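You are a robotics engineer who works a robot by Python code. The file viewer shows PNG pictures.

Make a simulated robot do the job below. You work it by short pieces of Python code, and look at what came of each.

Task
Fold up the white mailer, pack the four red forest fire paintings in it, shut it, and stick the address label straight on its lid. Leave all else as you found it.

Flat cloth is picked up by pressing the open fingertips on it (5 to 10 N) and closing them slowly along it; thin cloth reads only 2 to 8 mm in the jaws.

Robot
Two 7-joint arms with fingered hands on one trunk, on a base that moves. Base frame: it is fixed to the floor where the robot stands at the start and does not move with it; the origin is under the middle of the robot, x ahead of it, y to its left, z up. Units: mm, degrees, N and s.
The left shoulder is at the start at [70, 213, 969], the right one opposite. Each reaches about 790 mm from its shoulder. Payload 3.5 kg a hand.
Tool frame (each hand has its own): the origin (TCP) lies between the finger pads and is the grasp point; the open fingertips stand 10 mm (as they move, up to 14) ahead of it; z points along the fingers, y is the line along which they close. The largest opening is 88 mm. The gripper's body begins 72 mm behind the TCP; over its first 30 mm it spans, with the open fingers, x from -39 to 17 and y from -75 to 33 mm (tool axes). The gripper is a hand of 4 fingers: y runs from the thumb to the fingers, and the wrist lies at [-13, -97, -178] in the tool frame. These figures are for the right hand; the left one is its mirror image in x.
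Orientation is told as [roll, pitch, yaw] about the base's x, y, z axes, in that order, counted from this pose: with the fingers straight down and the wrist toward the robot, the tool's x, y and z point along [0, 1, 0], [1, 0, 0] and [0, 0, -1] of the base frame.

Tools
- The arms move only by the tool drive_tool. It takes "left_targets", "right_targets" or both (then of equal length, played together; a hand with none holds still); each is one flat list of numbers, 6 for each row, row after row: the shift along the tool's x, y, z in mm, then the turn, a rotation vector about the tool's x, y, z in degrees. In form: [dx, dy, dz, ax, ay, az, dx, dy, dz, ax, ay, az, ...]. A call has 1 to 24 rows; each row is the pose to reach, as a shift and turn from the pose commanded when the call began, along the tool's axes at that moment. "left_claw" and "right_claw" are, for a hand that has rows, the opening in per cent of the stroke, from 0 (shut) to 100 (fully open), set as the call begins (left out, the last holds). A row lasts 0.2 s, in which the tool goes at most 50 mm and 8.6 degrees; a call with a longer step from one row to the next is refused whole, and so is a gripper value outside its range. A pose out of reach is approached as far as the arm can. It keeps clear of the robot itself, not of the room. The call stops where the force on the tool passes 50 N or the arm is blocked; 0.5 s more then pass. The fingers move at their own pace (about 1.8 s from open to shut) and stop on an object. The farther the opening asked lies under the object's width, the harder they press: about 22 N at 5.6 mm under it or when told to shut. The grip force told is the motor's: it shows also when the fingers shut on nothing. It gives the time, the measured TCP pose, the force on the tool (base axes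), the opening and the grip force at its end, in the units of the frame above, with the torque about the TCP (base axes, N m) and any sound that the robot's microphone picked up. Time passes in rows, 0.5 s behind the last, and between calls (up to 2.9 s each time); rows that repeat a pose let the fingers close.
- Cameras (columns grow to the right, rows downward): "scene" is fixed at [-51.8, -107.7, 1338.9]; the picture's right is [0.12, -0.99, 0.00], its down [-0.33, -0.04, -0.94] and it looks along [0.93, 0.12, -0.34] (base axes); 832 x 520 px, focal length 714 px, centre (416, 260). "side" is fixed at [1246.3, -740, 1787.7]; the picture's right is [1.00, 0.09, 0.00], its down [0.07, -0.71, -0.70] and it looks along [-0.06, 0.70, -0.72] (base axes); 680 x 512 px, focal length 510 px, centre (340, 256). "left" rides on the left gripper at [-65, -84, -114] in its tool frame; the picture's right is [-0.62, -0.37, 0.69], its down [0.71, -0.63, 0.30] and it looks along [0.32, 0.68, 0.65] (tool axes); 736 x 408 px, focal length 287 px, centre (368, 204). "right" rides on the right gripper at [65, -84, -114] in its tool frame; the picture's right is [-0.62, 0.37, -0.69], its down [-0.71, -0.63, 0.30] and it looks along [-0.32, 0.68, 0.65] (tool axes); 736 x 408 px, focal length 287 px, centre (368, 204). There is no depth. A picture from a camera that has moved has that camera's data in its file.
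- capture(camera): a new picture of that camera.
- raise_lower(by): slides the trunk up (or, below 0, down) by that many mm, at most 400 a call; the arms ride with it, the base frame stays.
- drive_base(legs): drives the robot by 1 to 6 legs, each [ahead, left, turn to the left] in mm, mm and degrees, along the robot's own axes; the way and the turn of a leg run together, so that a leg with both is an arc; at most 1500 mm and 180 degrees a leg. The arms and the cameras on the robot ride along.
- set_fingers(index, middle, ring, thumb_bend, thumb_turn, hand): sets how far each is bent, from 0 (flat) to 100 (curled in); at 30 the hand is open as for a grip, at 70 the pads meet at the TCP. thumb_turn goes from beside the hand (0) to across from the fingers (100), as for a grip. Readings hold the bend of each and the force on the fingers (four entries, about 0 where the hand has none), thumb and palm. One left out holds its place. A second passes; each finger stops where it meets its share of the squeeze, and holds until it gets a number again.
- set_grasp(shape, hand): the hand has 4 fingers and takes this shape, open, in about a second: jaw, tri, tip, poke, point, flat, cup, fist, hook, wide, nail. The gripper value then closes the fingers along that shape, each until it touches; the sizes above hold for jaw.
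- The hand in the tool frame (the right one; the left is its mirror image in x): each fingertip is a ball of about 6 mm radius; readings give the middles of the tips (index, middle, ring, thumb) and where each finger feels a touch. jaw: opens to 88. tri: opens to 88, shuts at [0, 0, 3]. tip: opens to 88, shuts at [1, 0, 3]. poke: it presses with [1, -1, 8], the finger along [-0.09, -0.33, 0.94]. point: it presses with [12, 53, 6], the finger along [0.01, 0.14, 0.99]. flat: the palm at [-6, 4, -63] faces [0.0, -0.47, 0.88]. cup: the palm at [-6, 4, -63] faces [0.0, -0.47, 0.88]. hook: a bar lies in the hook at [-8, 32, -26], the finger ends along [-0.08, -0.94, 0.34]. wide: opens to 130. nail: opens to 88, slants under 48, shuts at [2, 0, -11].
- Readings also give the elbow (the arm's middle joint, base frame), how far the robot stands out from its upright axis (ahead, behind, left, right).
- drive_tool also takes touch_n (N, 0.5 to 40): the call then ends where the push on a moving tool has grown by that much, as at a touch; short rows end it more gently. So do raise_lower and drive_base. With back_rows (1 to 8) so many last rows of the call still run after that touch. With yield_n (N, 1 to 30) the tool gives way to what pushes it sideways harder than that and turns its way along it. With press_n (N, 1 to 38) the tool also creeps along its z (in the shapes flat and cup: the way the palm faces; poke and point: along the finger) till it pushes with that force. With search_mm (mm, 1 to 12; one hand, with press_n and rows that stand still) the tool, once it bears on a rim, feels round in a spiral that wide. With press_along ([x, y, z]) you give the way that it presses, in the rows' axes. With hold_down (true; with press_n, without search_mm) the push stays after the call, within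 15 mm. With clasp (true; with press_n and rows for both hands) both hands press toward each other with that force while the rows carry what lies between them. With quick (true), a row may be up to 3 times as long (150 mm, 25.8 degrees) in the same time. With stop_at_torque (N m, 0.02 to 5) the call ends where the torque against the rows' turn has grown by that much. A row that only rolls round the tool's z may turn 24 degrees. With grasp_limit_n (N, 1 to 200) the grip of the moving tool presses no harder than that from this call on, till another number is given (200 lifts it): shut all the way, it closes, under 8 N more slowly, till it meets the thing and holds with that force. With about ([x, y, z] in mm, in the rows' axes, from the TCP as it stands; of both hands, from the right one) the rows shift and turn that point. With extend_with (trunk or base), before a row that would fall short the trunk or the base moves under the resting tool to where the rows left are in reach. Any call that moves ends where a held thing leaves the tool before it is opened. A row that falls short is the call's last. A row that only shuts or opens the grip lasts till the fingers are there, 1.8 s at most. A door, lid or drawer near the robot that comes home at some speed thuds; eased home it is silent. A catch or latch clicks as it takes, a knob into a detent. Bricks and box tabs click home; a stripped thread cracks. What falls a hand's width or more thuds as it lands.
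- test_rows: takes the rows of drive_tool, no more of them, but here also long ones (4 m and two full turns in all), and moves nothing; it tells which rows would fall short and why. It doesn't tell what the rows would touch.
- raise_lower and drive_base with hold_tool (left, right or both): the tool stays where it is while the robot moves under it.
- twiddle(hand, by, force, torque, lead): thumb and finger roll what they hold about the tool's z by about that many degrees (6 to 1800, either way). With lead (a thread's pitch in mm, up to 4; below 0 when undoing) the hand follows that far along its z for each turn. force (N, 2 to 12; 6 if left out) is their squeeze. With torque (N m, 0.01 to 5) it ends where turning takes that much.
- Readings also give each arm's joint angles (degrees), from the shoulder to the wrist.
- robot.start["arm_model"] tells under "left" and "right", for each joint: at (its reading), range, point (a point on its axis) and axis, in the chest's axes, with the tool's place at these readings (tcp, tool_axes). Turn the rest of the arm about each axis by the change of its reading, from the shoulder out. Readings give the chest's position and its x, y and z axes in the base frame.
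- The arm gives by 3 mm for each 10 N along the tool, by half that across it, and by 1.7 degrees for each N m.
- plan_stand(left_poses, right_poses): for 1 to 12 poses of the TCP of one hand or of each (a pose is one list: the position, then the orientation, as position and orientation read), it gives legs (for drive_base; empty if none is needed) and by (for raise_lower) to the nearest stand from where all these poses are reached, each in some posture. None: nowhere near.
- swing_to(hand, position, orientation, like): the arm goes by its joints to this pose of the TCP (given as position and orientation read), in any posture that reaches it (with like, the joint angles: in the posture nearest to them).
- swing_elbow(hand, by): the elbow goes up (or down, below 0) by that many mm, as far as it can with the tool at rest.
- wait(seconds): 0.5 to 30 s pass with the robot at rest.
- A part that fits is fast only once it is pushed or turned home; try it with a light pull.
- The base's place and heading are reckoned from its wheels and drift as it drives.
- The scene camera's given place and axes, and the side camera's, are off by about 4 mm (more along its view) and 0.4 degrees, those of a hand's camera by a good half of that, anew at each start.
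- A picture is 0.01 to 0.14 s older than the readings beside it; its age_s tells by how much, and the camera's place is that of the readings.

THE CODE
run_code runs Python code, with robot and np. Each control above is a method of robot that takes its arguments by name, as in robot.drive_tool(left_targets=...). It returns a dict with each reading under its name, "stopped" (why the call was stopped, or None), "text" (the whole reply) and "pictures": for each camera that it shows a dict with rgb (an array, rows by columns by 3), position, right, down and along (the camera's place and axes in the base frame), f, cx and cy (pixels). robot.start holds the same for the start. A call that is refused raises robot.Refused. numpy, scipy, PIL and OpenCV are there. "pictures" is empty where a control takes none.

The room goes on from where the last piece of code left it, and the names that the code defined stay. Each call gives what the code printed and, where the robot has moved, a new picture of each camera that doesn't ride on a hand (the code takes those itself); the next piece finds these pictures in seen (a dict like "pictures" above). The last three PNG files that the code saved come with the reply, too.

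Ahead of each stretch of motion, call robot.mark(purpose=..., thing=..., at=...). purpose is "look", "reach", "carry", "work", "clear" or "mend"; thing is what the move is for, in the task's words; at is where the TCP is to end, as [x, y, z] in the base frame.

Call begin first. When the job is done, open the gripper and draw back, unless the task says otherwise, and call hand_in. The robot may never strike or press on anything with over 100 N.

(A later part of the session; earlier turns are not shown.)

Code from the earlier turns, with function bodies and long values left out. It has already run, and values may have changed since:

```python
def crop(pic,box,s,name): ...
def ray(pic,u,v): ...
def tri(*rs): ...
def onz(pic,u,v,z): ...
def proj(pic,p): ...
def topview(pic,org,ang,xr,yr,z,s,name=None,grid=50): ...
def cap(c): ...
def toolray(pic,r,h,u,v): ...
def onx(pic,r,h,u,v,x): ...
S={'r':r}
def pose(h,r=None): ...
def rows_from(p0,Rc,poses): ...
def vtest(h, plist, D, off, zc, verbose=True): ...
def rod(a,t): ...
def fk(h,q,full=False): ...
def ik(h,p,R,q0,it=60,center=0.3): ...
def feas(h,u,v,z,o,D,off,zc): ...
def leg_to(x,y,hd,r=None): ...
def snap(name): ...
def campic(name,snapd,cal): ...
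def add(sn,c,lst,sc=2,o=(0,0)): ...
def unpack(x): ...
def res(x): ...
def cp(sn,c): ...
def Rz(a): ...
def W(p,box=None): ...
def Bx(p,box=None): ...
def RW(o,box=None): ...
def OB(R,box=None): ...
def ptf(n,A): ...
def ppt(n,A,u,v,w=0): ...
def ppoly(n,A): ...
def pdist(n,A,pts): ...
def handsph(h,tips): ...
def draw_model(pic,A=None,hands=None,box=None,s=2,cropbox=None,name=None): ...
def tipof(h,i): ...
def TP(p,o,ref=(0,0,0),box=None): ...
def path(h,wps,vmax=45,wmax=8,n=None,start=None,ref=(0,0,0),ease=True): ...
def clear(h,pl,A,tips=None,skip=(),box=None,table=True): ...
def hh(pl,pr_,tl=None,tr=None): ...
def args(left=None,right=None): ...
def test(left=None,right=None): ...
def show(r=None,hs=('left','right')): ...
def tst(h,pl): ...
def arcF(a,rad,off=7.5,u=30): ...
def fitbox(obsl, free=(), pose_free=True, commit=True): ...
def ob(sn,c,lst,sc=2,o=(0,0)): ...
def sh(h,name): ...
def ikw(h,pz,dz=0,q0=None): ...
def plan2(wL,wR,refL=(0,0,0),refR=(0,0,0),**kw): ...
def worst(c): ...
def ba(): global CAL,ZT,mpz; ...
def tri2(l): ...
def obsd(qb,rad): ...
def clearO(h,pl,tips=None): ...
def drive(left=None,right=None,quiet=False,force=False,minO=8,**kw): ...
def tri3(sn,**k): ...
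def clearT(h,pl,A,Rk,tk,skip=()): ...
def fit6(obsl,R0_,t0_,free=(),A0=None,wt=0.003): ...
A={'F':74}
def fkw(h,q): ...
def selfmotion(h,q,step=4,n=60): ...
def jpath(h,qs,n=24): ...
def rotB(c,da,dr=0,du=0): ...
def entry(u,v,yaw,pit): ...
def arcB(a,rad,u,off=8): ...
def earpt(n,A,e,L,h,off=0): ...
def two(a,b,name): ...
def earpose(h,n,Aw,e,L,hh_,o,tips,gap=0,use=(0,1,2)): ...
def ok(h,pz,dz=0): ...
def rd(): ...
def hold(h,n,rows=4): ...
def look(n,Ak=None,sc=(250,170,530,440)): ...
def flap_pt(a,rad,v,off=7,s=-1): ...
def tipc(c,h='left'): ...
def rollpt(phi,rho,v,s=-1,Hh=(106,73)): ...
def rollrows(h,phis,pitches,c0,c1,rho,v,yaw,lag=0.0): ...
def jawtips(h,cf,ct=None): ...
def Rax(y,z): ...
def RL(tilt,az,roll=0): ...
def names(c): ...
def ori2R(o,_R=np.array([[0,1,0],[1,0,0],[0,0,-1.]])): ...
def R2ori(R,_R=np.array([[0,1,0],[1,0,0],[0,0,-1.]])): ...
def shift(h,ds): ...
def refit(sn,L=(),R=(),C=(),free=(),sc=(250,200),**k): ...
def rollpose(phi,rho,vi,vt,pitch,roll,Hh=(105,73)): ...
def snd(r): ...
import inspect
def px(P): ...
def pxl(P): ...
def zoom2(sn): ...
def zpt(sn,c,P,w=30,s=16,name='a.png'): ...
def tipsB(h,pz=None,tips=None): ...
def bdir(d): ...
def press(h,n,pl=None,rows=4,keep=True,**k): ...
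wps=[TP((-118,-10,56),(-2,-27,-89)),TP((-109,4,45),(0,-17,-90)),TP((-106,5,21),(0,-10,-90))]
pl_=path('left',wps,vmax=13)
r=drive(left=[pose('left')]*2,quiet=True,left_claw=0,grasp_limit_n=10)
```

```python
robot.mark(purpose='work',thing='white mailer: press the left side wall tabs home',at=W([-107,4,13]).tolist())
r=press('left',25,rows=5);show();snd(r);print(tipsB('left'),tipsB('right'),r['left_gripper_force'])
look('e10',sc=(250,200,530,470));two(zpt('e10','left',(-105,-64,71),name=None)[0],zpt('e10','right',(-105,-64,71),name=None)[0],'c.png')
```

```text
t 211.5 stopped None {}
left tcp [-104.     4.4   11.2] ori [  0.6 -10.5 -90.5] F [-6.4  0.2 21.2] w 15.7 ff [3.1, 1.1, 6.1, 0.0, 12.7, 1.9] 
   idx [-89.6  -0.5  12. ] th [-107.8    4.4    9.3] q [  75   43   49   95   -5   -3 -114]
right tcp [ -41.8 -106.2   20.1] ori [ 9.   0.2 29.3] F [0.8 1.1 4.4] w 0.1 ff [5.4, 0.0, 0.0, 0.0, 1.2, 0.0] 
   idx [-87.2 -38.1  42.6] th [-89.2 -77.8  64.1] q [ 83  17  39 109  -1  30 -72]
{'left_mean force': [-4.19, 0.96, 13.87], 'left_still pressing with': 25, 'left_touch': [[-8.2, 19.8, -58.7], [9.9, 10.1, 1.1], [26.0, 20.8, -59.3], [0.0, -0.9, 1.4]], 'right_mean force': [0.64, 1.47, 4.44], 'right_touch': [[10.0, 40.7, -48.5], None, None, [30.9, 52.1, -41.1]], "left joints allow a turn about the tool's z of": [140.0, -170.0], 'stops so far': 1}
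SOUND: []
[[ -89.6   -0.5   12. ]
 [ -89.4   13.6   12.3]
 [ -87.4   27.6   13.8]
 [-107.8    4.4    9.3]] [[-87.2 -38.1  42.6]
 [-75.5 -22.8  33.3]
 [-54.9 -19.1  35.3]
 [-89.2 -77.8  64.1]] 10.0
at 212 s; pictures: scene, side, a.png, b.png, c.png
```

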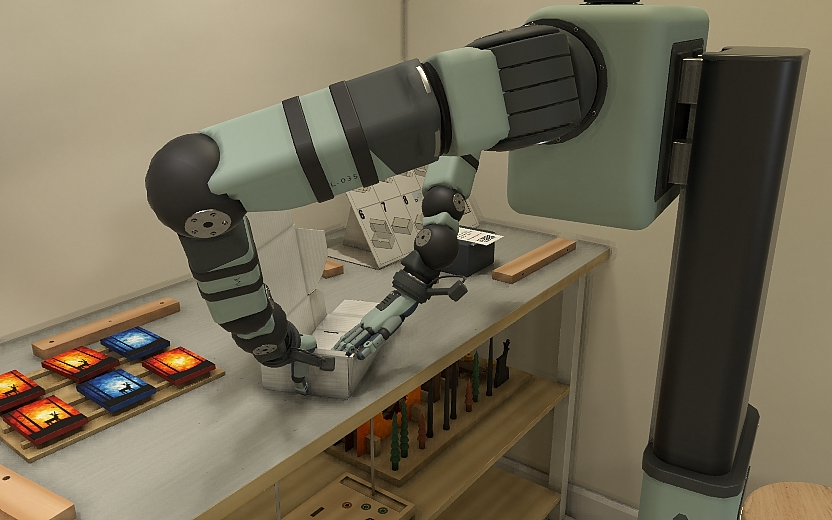

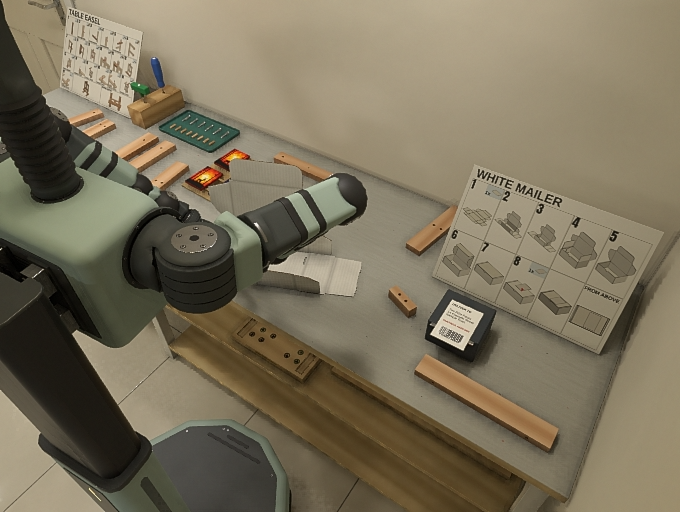

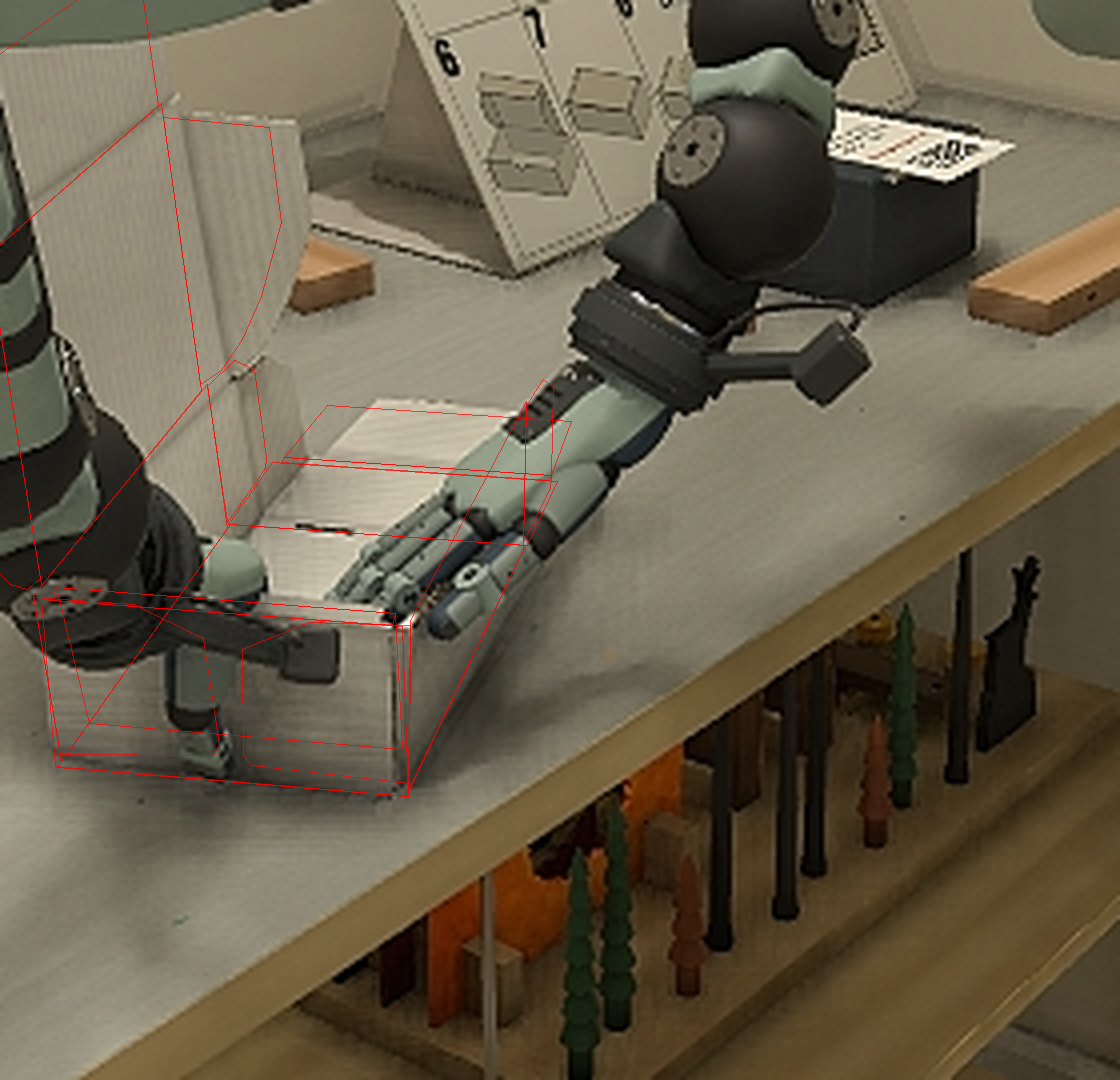

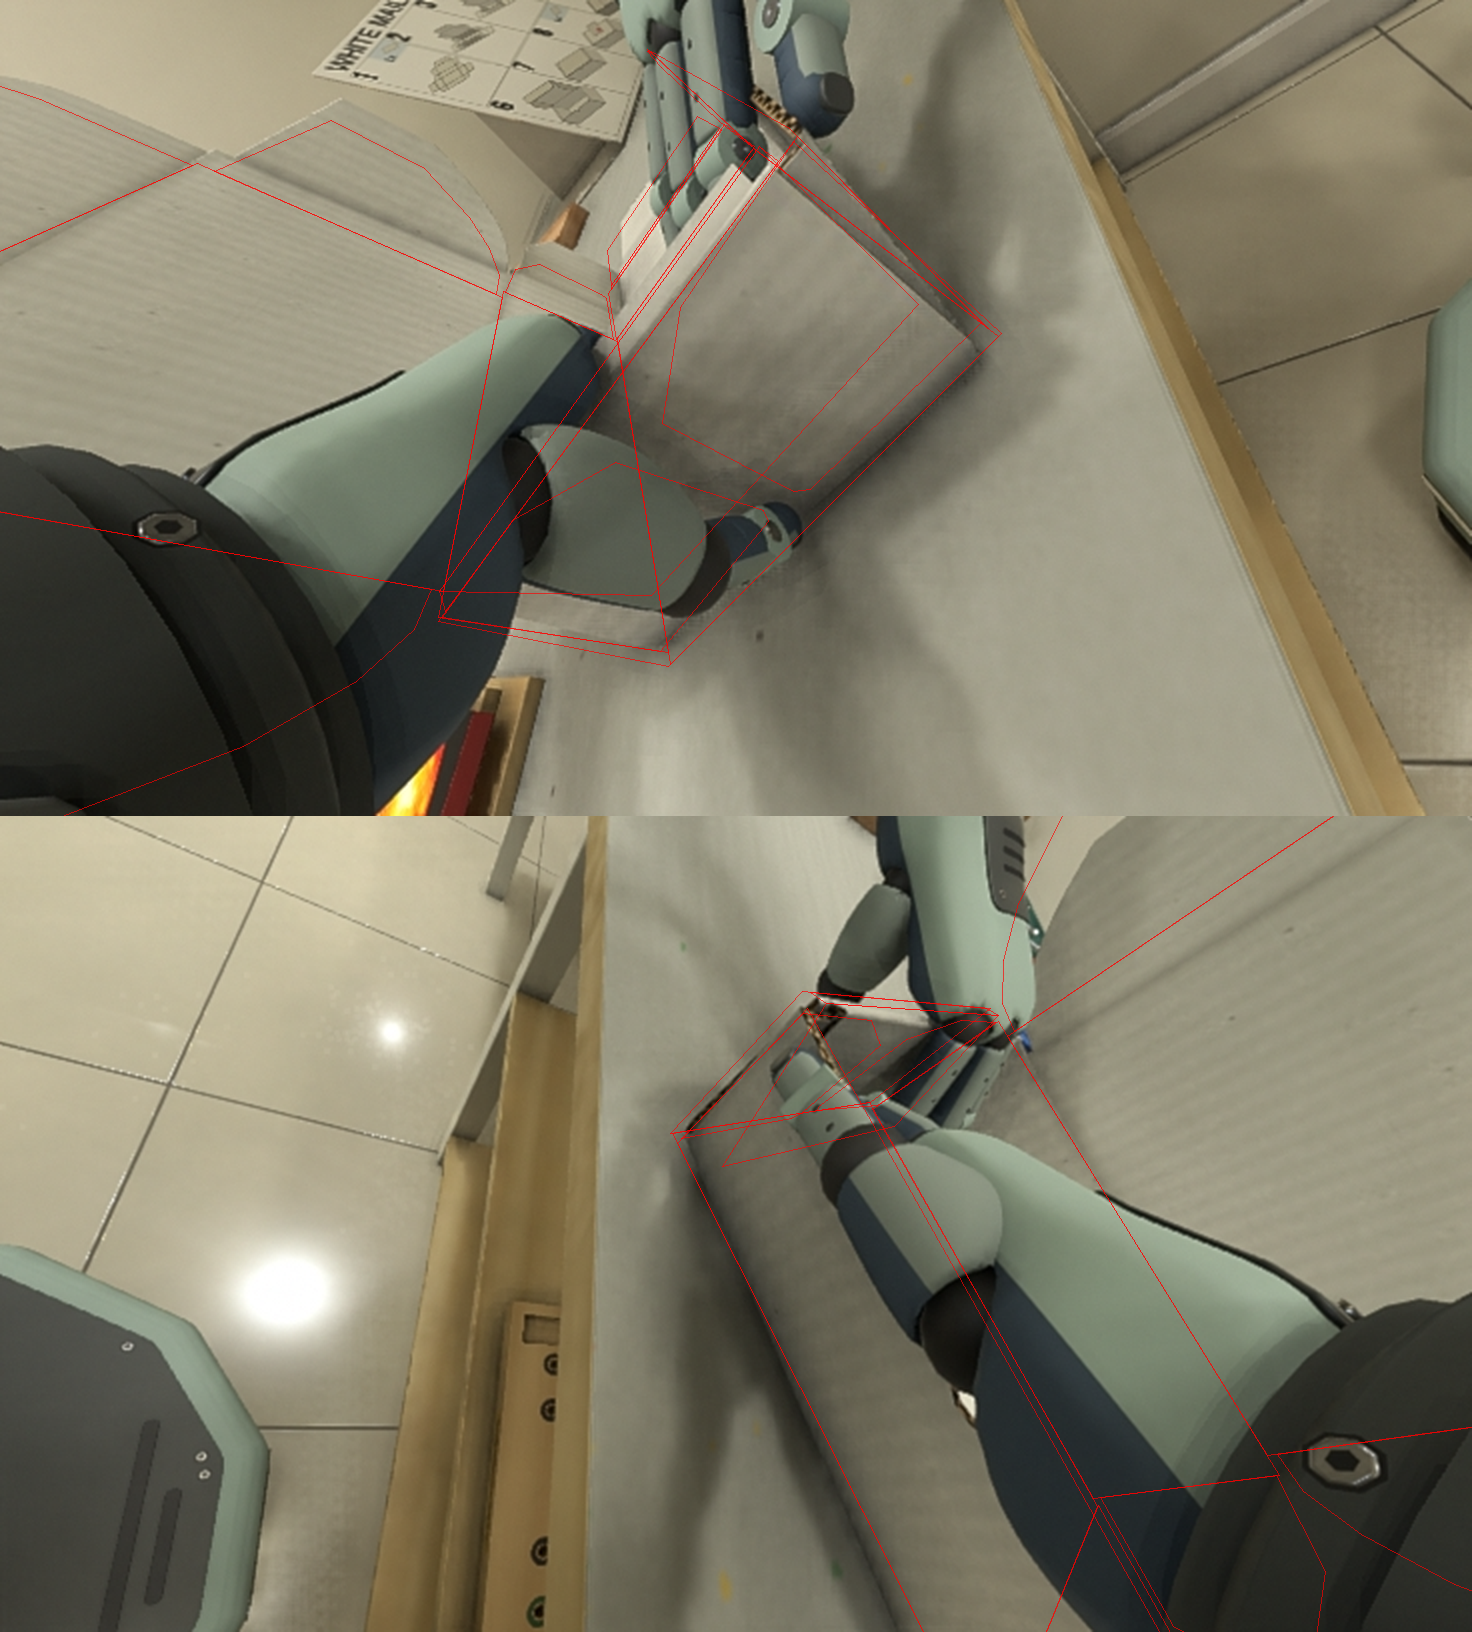

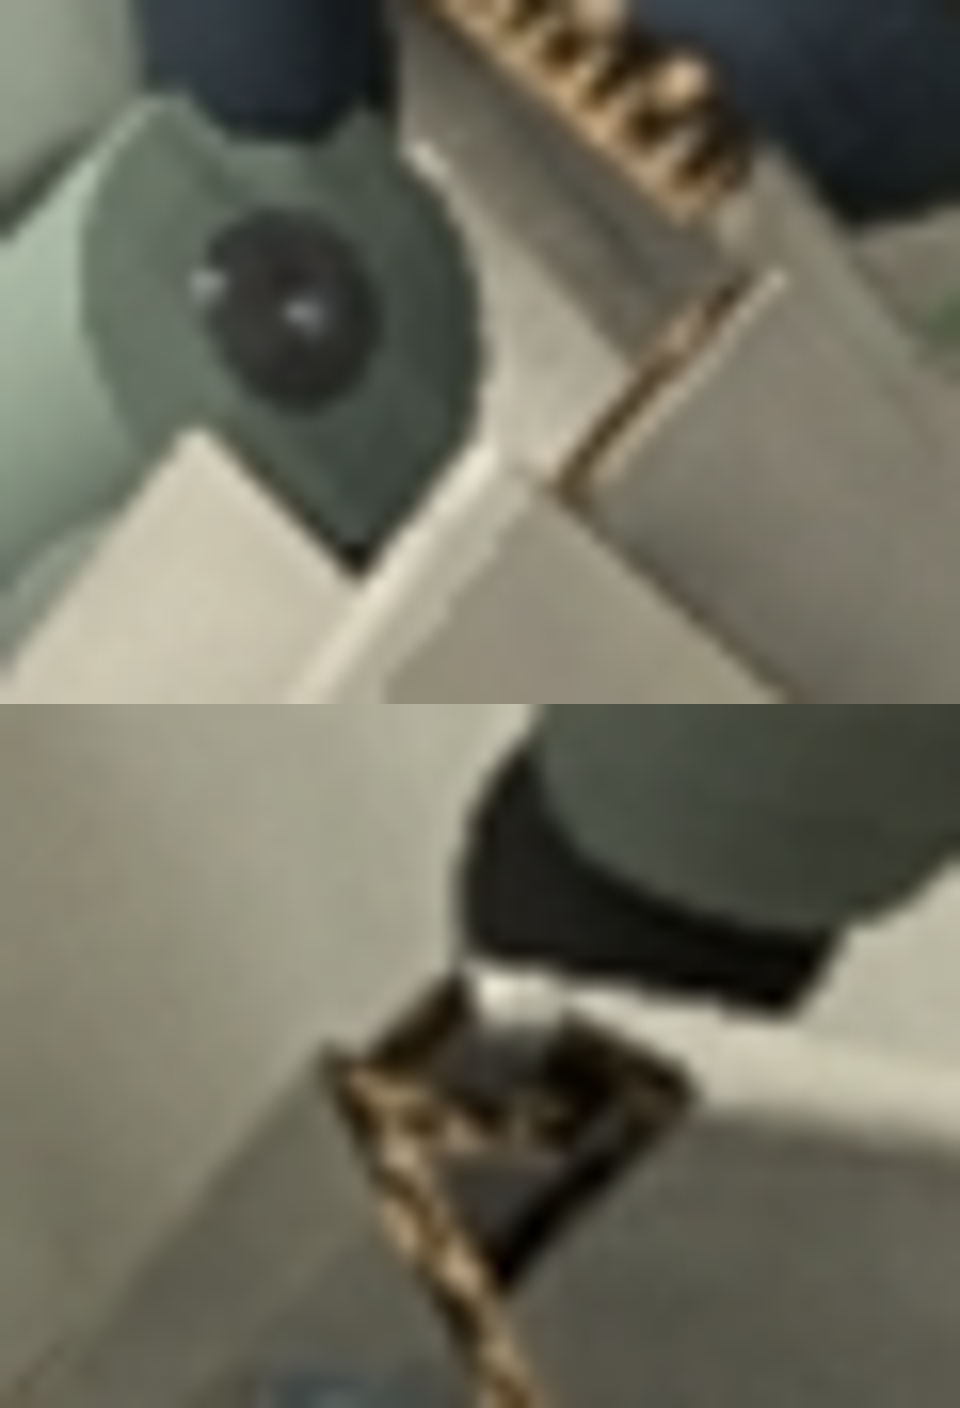

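```python
r=press('left',25,rows=5,left_claw=0,grasp_limit_n=200);show();snd(r);print(tipsB('left'),tipsB('right'),r['left_gripper_force'])
look('e11',sc=(250,200,530,470));two(zpt('e11','left',(-105,-64,71),name=None)[0],zpt('e11','right',(-105,-64,71),name=None)[0],'c.png')
```

```text
t 212.7 stopped None {}
left tcp [-105.     4.3   12. ] ori [  0.6 -10.4 -90.4] F [-8.1 -0.1 24.6] w 14.4 ff [8.6, 3.7, 9.5, 0.0, 24.9, 4.4] 
   idx [-93.    0.6  12.2] th [-108.3    4.3   11.1] q [  75   42   49   95   -5   -3 -114]
right tcp [ -42.1 -106.3   20.2] ori [ 9.   0.3 29.3] F [-0.1  2.5  4.3] w 80.4 ff [5.5, 0.0, 0.0, 0.1, 1.5, 0.0] 
   idx [-87.6 -38.8  40.5] th [-88.8 -77.9  64.2] q [ 83  17  39 109  -1  30 -72]
{'left_mean force': [-7.16, 0.51, 24.04], 'left_still pressing with': 25, 'left_touch': [[-3.5, 9.1, 1.1], [10.2, 9.9, 1.1], [25.4, 21.0, -59.6], [-0.1, 0.1, 0.6]], 'right_mean force': [0.15, 1.49, 4.42], 'right_touch': [[11.4, 41.7, -49.0], None, None, [31.8, 52.0, -40.7]], "left joints allow a turn about the tool's z of": [140.0, -170.0], 'stops so far': 1}
SOUND: []
[[ -93.     0.6   12.2]
 [ -90.7   12.9   13.5]
 [ -88.8   27.2   15.5]
 [-108.3    4.3   11.1]] [[-87.6 -38.8  40.5]
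 [-75.8 -22.9  33.3]
 [-55.2 -19.2  35.2]
 [-88.8 -77.9  64.2]] 22.2
at 213 s; pictures: scene, side, a.png, b.png, c.png
```

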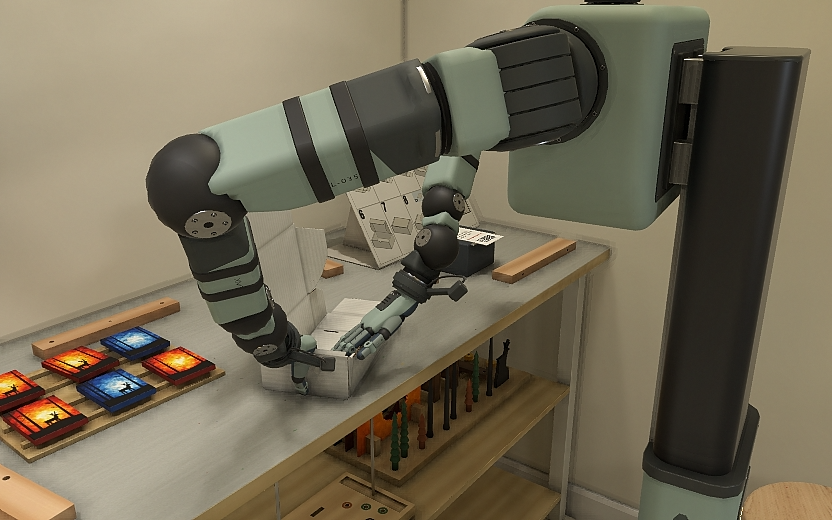

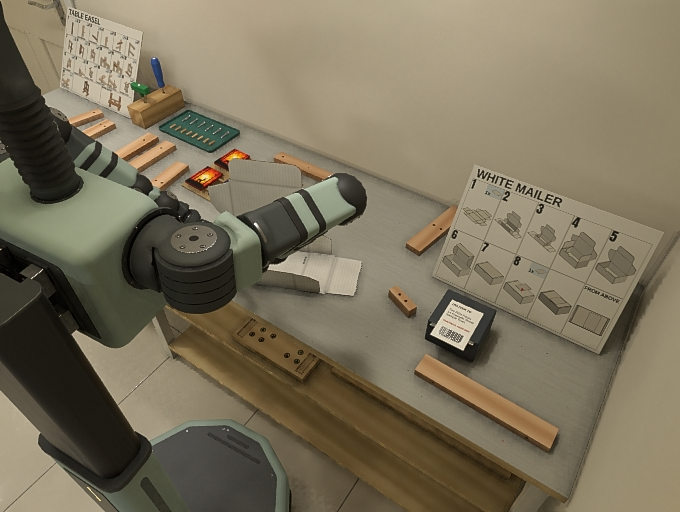

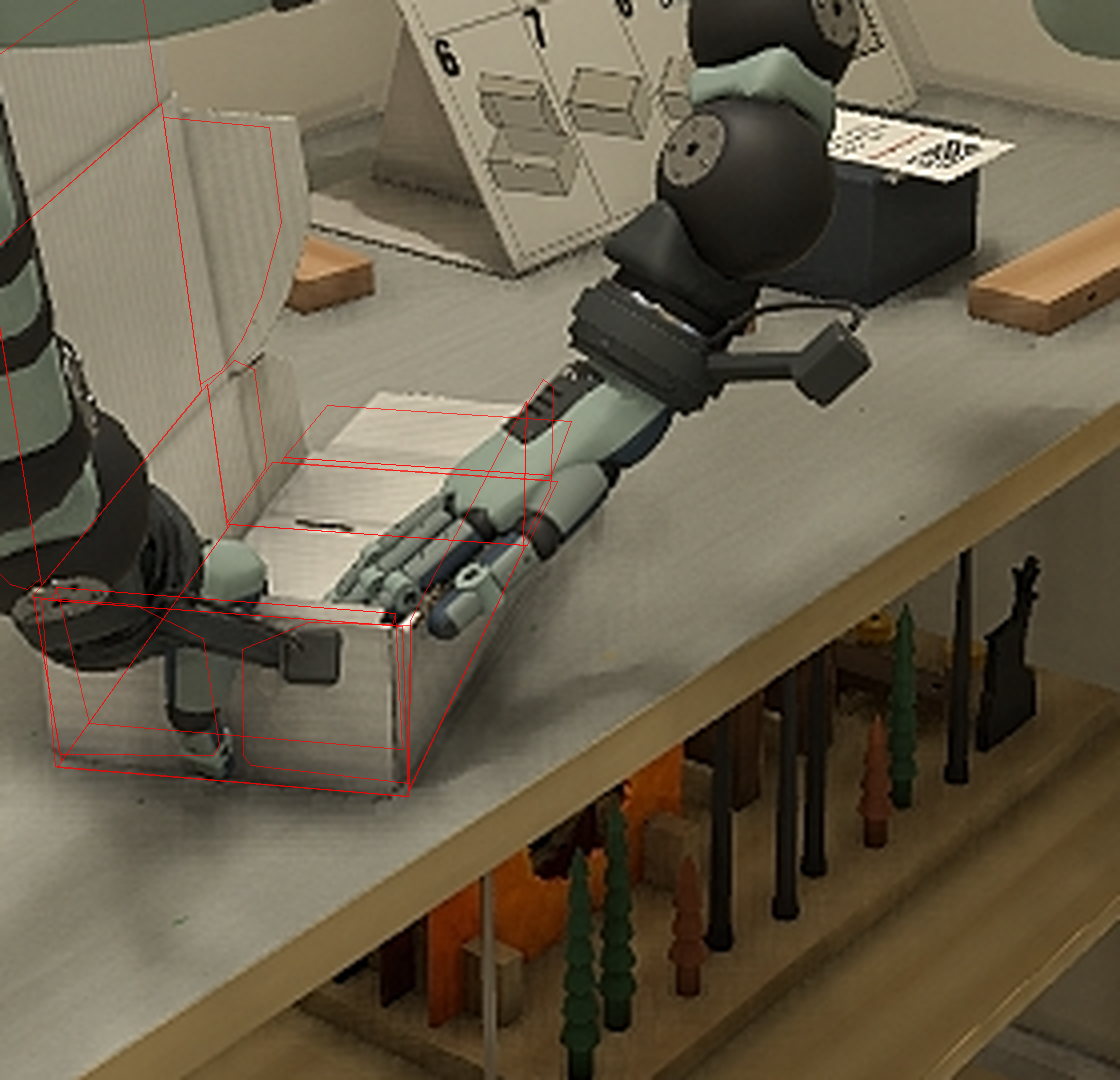

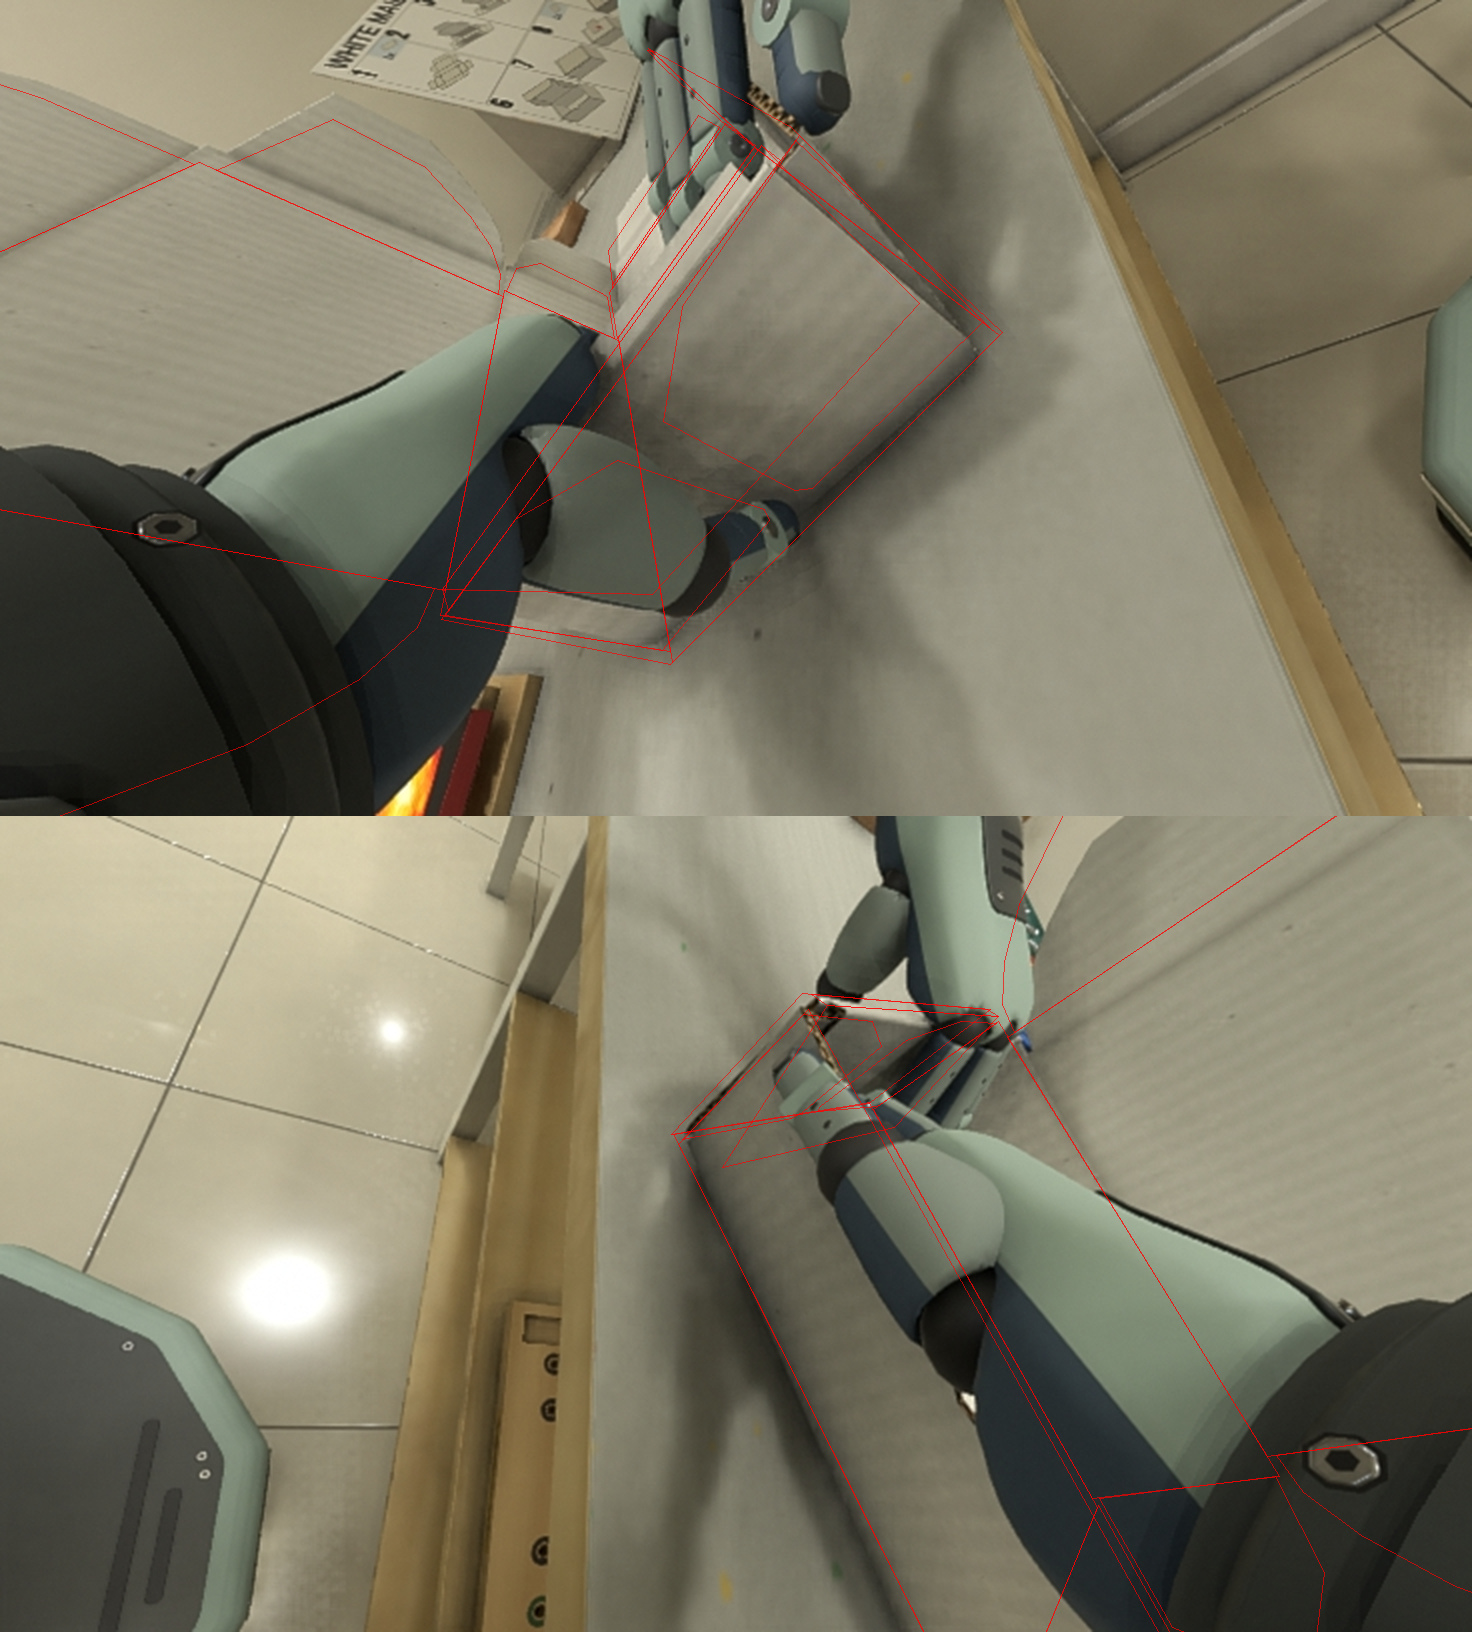

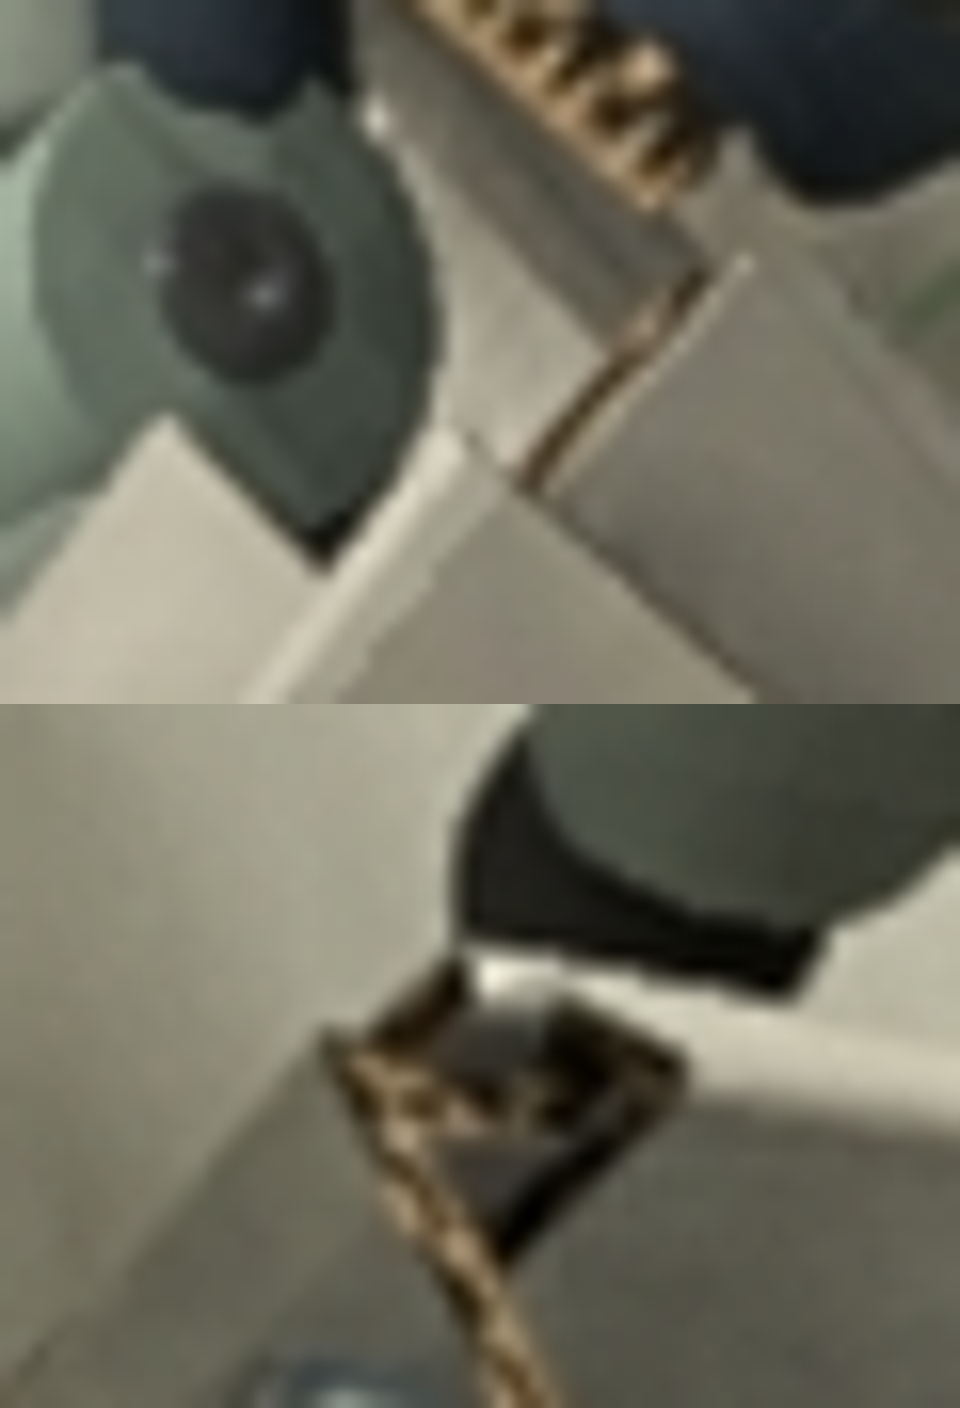

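```python
refit('e11',L=[('ol',-179,-68,777,166),('ol',-109,-68,980,355),('ol',-109,68,668,648),('F',-105,-137,799,128)],R=[('ol',-179,-68,820,1000),('ol',-109,-68,686,1136),('F',-105,-137,803,1008)],C=[('ol',-109,-68,393,797),('ir',250.5,61,378,399)],free=('ol','F'))
show();print(tipsB('left'),tipsB('right'))
p_,R_=pose('left');print([Bx(p_+R_@np.array(t)) for t in S['r']['left_touch']])
def tilt(sn,c,P,d,s=16):
    pc=cp(sn,c);f=lambda q:proj(pc,W(np.array([q],float)))[0]*s
    o=np.array(P,float);J=np.c_[f(o+[1,0,0])-f(o),f(o+[0,0,1])-f(o)];x=np.linalg.solve(J,np.array(d,float));return x,np.degrees(np.arctan2(x[1],abs(x[0])))
print(tilt('e11','left',(-107,-64,72),(160-325,415-570)),tilt('e11','right',(-107,-64,72),(690-560,1065-990)))
```

```text
box in BOX0 [-136.4   31.5    0. ] 19.34 {'ol': np.float64(90.3), 'F': np.float64(81.8)} res [-3.4  1.   1.2 -2.3 -6.  -1.1 -0.3 -0.4 -0.5  0.2 -0.9 -1.2  0.1 -0.5  0.1 -0.6 -1.4  0.3]
t 212.7 stopped None {}
left tcp [-109.3   -1.6   12. ] ori [  0.6 -10.4 -86.2] F [-8.1 -0.6 24.6] w 14.4 ff [8.6, 3.7, 9.5, 0.0, 24.9, 4.4] 
   idx [-97.   -4.4  12.2] th [-112.6   -1.8   11.1] q [  75   42   49   95   -5   -3 -114]
right tcp [ -38.5 -107.3   20.2] ori [ 9.   0.3 33.5] F [-0.3  2.5  4.3] w 80.4 ff [5.5, 0.0, 0.0, 0.1, 1.5, 0.0] 
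   idx [-88.7 -43.4  40.5] th [-87.1 -82.4  64.2] q [ 83  17  39 109  -1  30 -72]
{'left_mean force': [-7.16, 0.51, 24.04], 'left_still pressing with': 25, 'left_touch': [[-3.5, 9.1, 1.1], [10.2, 9.9, 1.1], [25.4, 21.0, -59.6], [-0.1, 0.1, 0.6]], 'right_mean force': [0.15, 1.49, 4.42], 'right_touch': [[11.4, 41.7, -49.0], None, None, [31.8, 52.0, -40.7]], "left joints allow a turn about the tool's z of": [140.0, -170.0], 'stops so far': 1}
[[ -97.    -4.4   12.2]
 [ -95.6    8.    13.5]
 [ -94.8   22.4   15.5]
 [-112.6   -1.8   11.1]] [[-88.7 -43.4  40.5]
 [-78.2 -26.6  33.3]
 [-57.9 -21.4  35.2]
 [-87.1 -82.4  64.2]]
[array([-99.9,  -4.5,  12.5]), array([-100. ,    9.2,   12.8]), array([-101.1,   23.8,   74.6]), array([-109. ,   -1.7,   11.4])]
(array([3.2, 4. ]), np.float64(51.406476840751544)) (array([5.6, 2.9]), np.float64(27.740806229584347))
at 213 s; pictures: a.png, b.png
```

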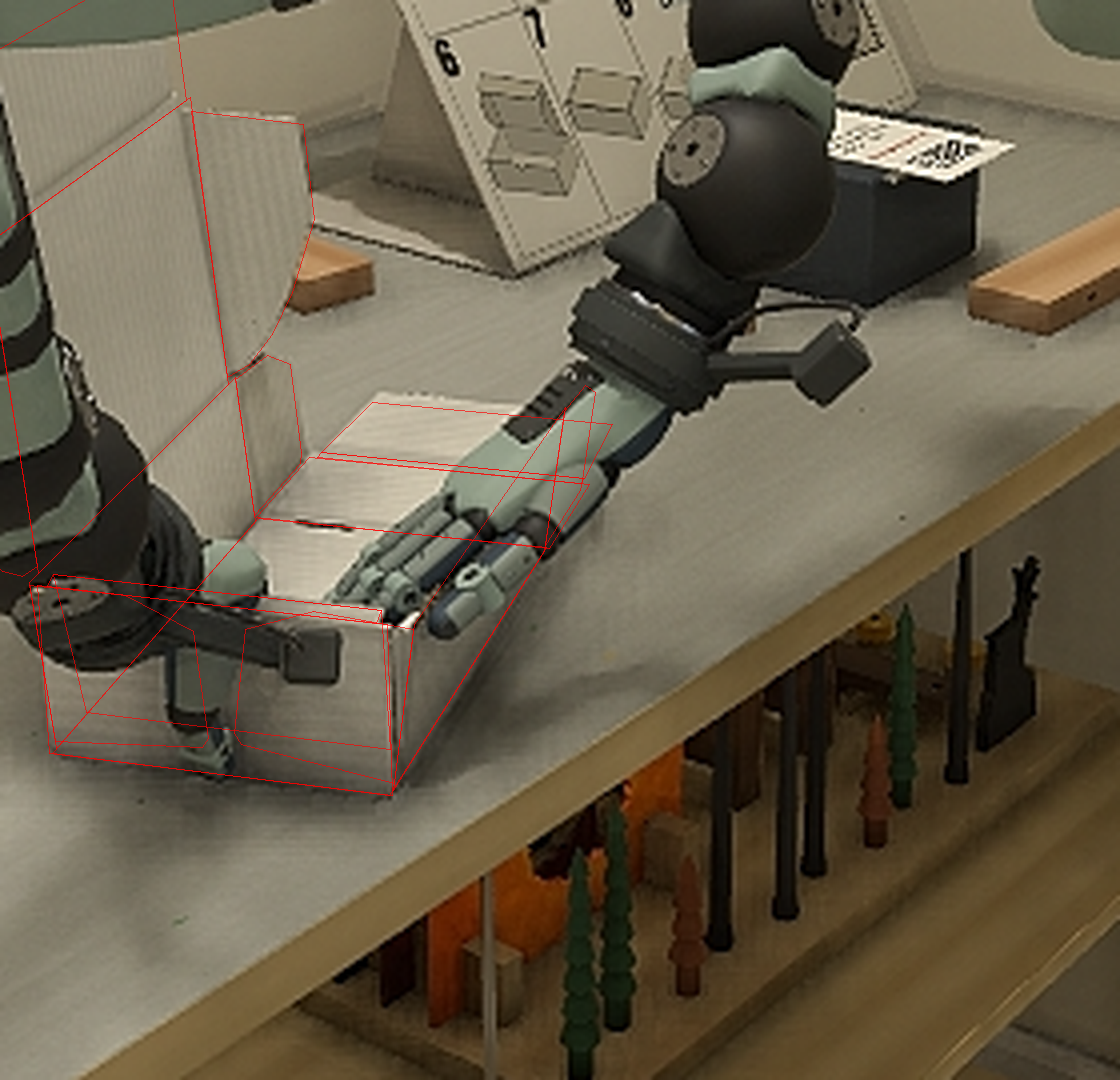

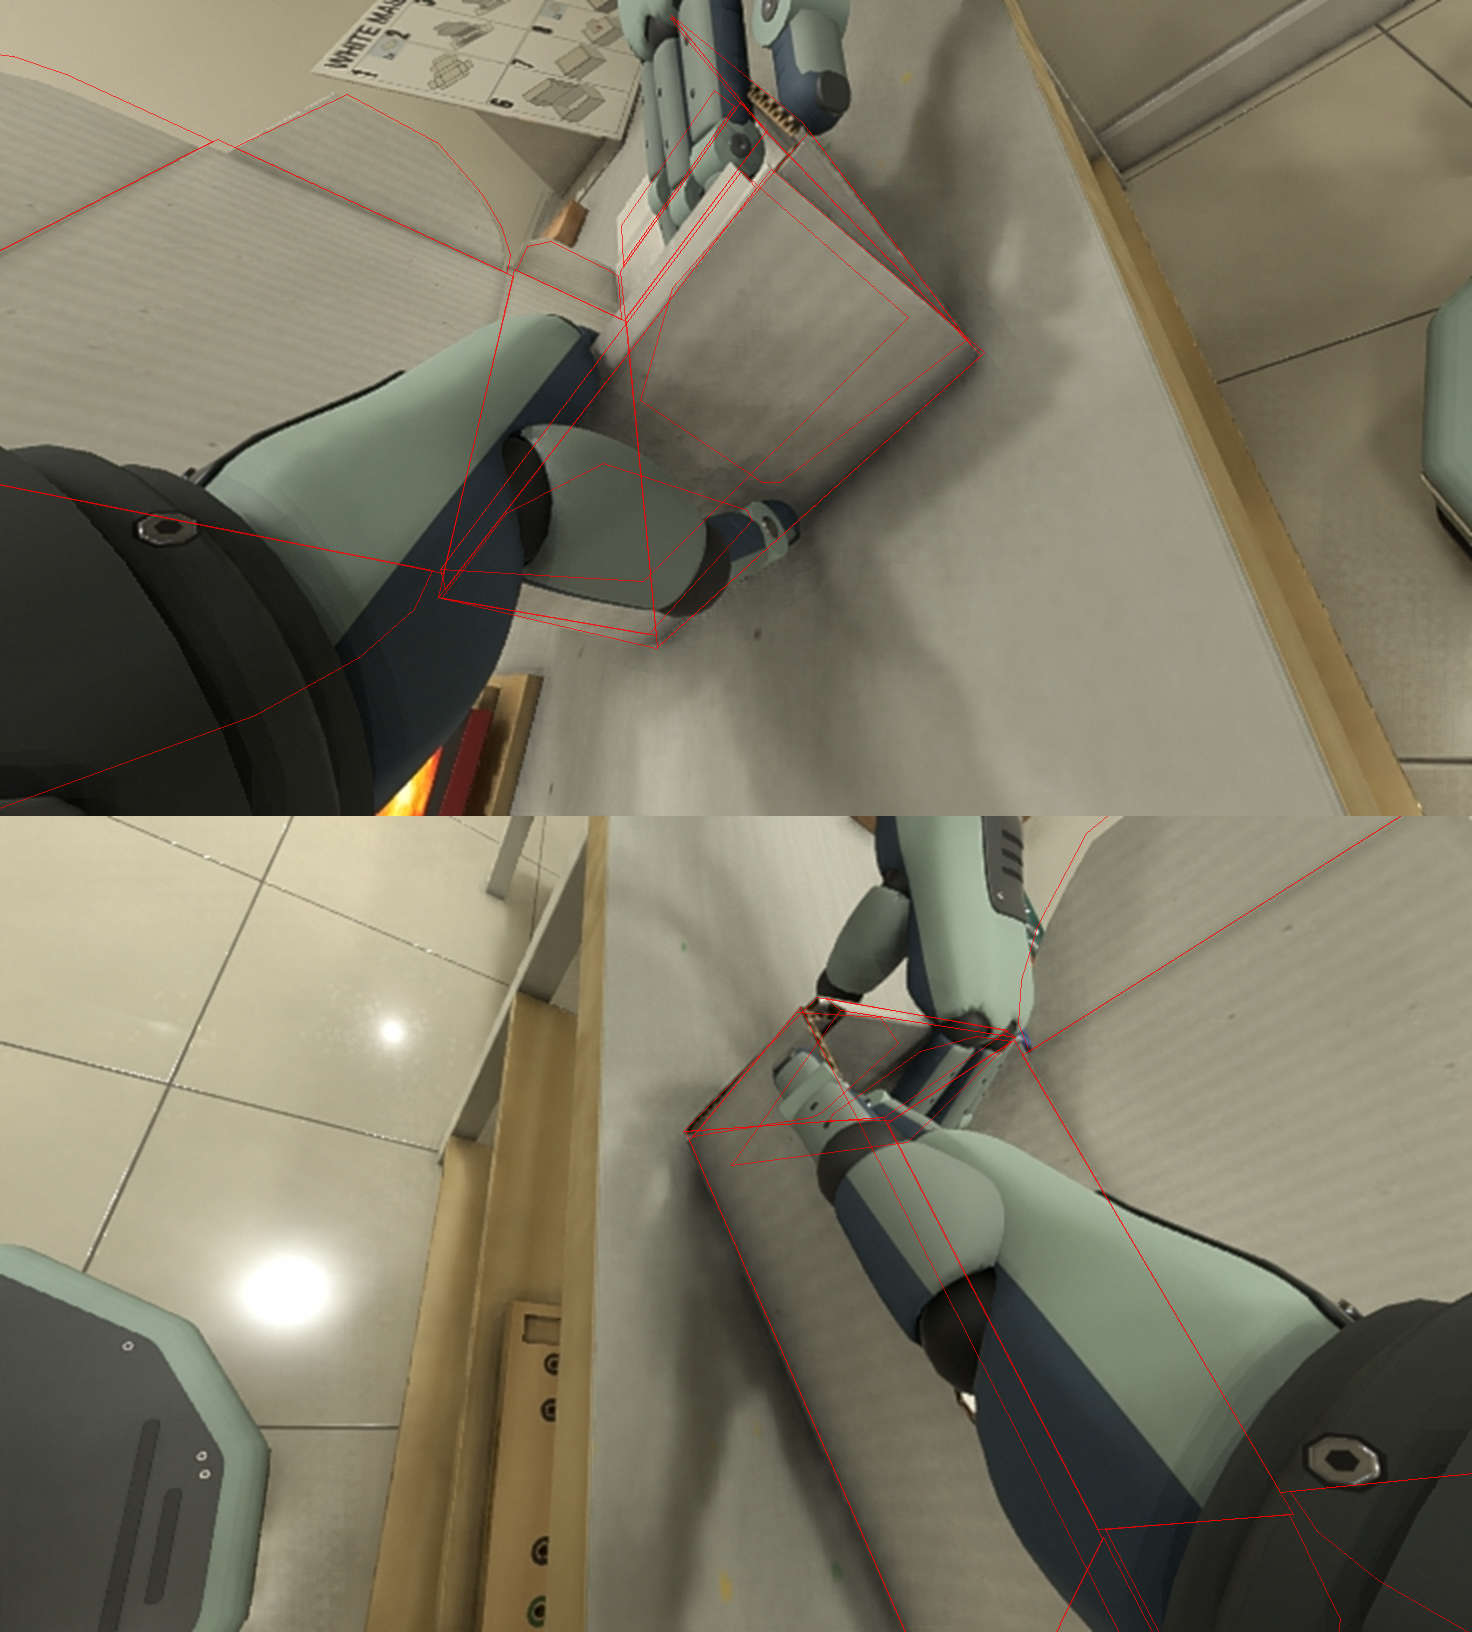

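```python
robot.mark(purpose='mend',thing='white mailer: shear the left inner panel down into its slots',at=W([-106,2,28]).tolist())
p_,R_=pose('left')
pl_=[(p_,R_)]+path('left',[TP((-106.5,2,30),(0,-14,-90))],n=3)
r=drive(left=pl_,quiet=True,left_claw=28);show(hs=('left',));snd(r)
pl_=path('left',[TP((-107,2,29),(0,-14,-90))],n=1)
r=drive(left=pl_+pl_,quiet=True,left_claw=0);show();snd(r)
p_,R_=pose('left');print([Bx(p_+R_@np.array(t)) for t in S['r']['left_touch'] if t is not None])
tt=np.array(S['r']['left_touch'][3] or [0,-3,1.]);pl_=path('left',[TP(Bx(p_+R_@tt),(0,9,-90),tt)],n=5,ref=tt)
print(clear('left',pl_,dict(A,il=112),skip=('idxT','midT','ringT','thT','idx','mid','ring')),hh(pl_,[pose('right')]));print(robot.test_rows(**args(pl_,None))['text'])
```

```text
t 214.8 stopped None {}
left tcp [-106.8   -0.    17.7] ori [ -0.5 -13.6 -89.7] F [ 1.3 -0.7 -0.6] w 24.0 ff [1.5, 0.2, 0.0, 0.1, 0.2, 0.1] 
   idx [-88.   -5.2  19.6] th [-114.7   -0.4   14.5] q [  75   43   49   93   -7  -10 -116]
{'left_touch': [[-5.1, 14.8, 2.0], [9.8, 13.6, 1.7], None, None], 'right_touch': [[11.2, 38.3, -48.6], None, None, [31.4, 50.6, -40.5]], "left joints allow a turn about the tool's z of": [130.0, -170.0], 'stops so far': 1}
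SOUND: []
t 215.7 stopped None {}
left tcp [-107.9    2.8   27.8] ori [  0.1 -13.9 -89.6] F [ 1.2  0.5 -0.1] w 15.9 ff [0.0, 0.8, 0.4, 0.0, 0.7, 0.0] 
   idx [-87.6  -2.5  30.1] th [-115.2    2.7   21.4] q [  77   44   48   95   -6   -9 -116]
right tcp [ -37.8 -108.1   19.6] ori [ 9.   0.3 33.6] F [-0.4 -0.8  4. ] w 80.4 ff [3.6, 0.0, 0.0, 0.0, 2.7, 0.0] 
   idx [-86.8 -45.5  41.2] th [-86.  -82.1  64.3] q [ 83  17  39 109  -1  31 -72]
{'left_touch': [None, [9.7, 14.7, 3.3], [22.2, 15.1, 0.0], [0.1, -1.4, 4.1]], 'right_touch': [[9.9, 40.7, -49.7], None, None, [30.4, 52.7, -40.8]], "left joints allow a turn about the tool's z of": [130.0, -170.0], 'stops so far': 1}
SOUND: []
[array([-92.9,  12.6,  28.1]), array([-93.4,  25.1,  31.4]), array([-108.3,    2.9,   23.4])]
[(5, 'th', 'ol'), (4, 'th', 'ol'), (3, 'th', 'ol'), (2, 'th', 'ol'), (1, 'th', 'ol')] [(14, 'idx', 'midT'), (13, 'idx', 'midT'), (12, 'idx', 'midT'), (12, 'idx', 'midT'), (12, 'idx', 'midT')]
every row is in reach
left fingertips at the last pose, as now bent (base frame): [[891.0, 155.0, 822.0], [892.0, 169.0, 822.0], [895.0, 183.0, 825.0], [864.0, 165.0, 826.0]]
at 216 s; pictures: scene, side
```

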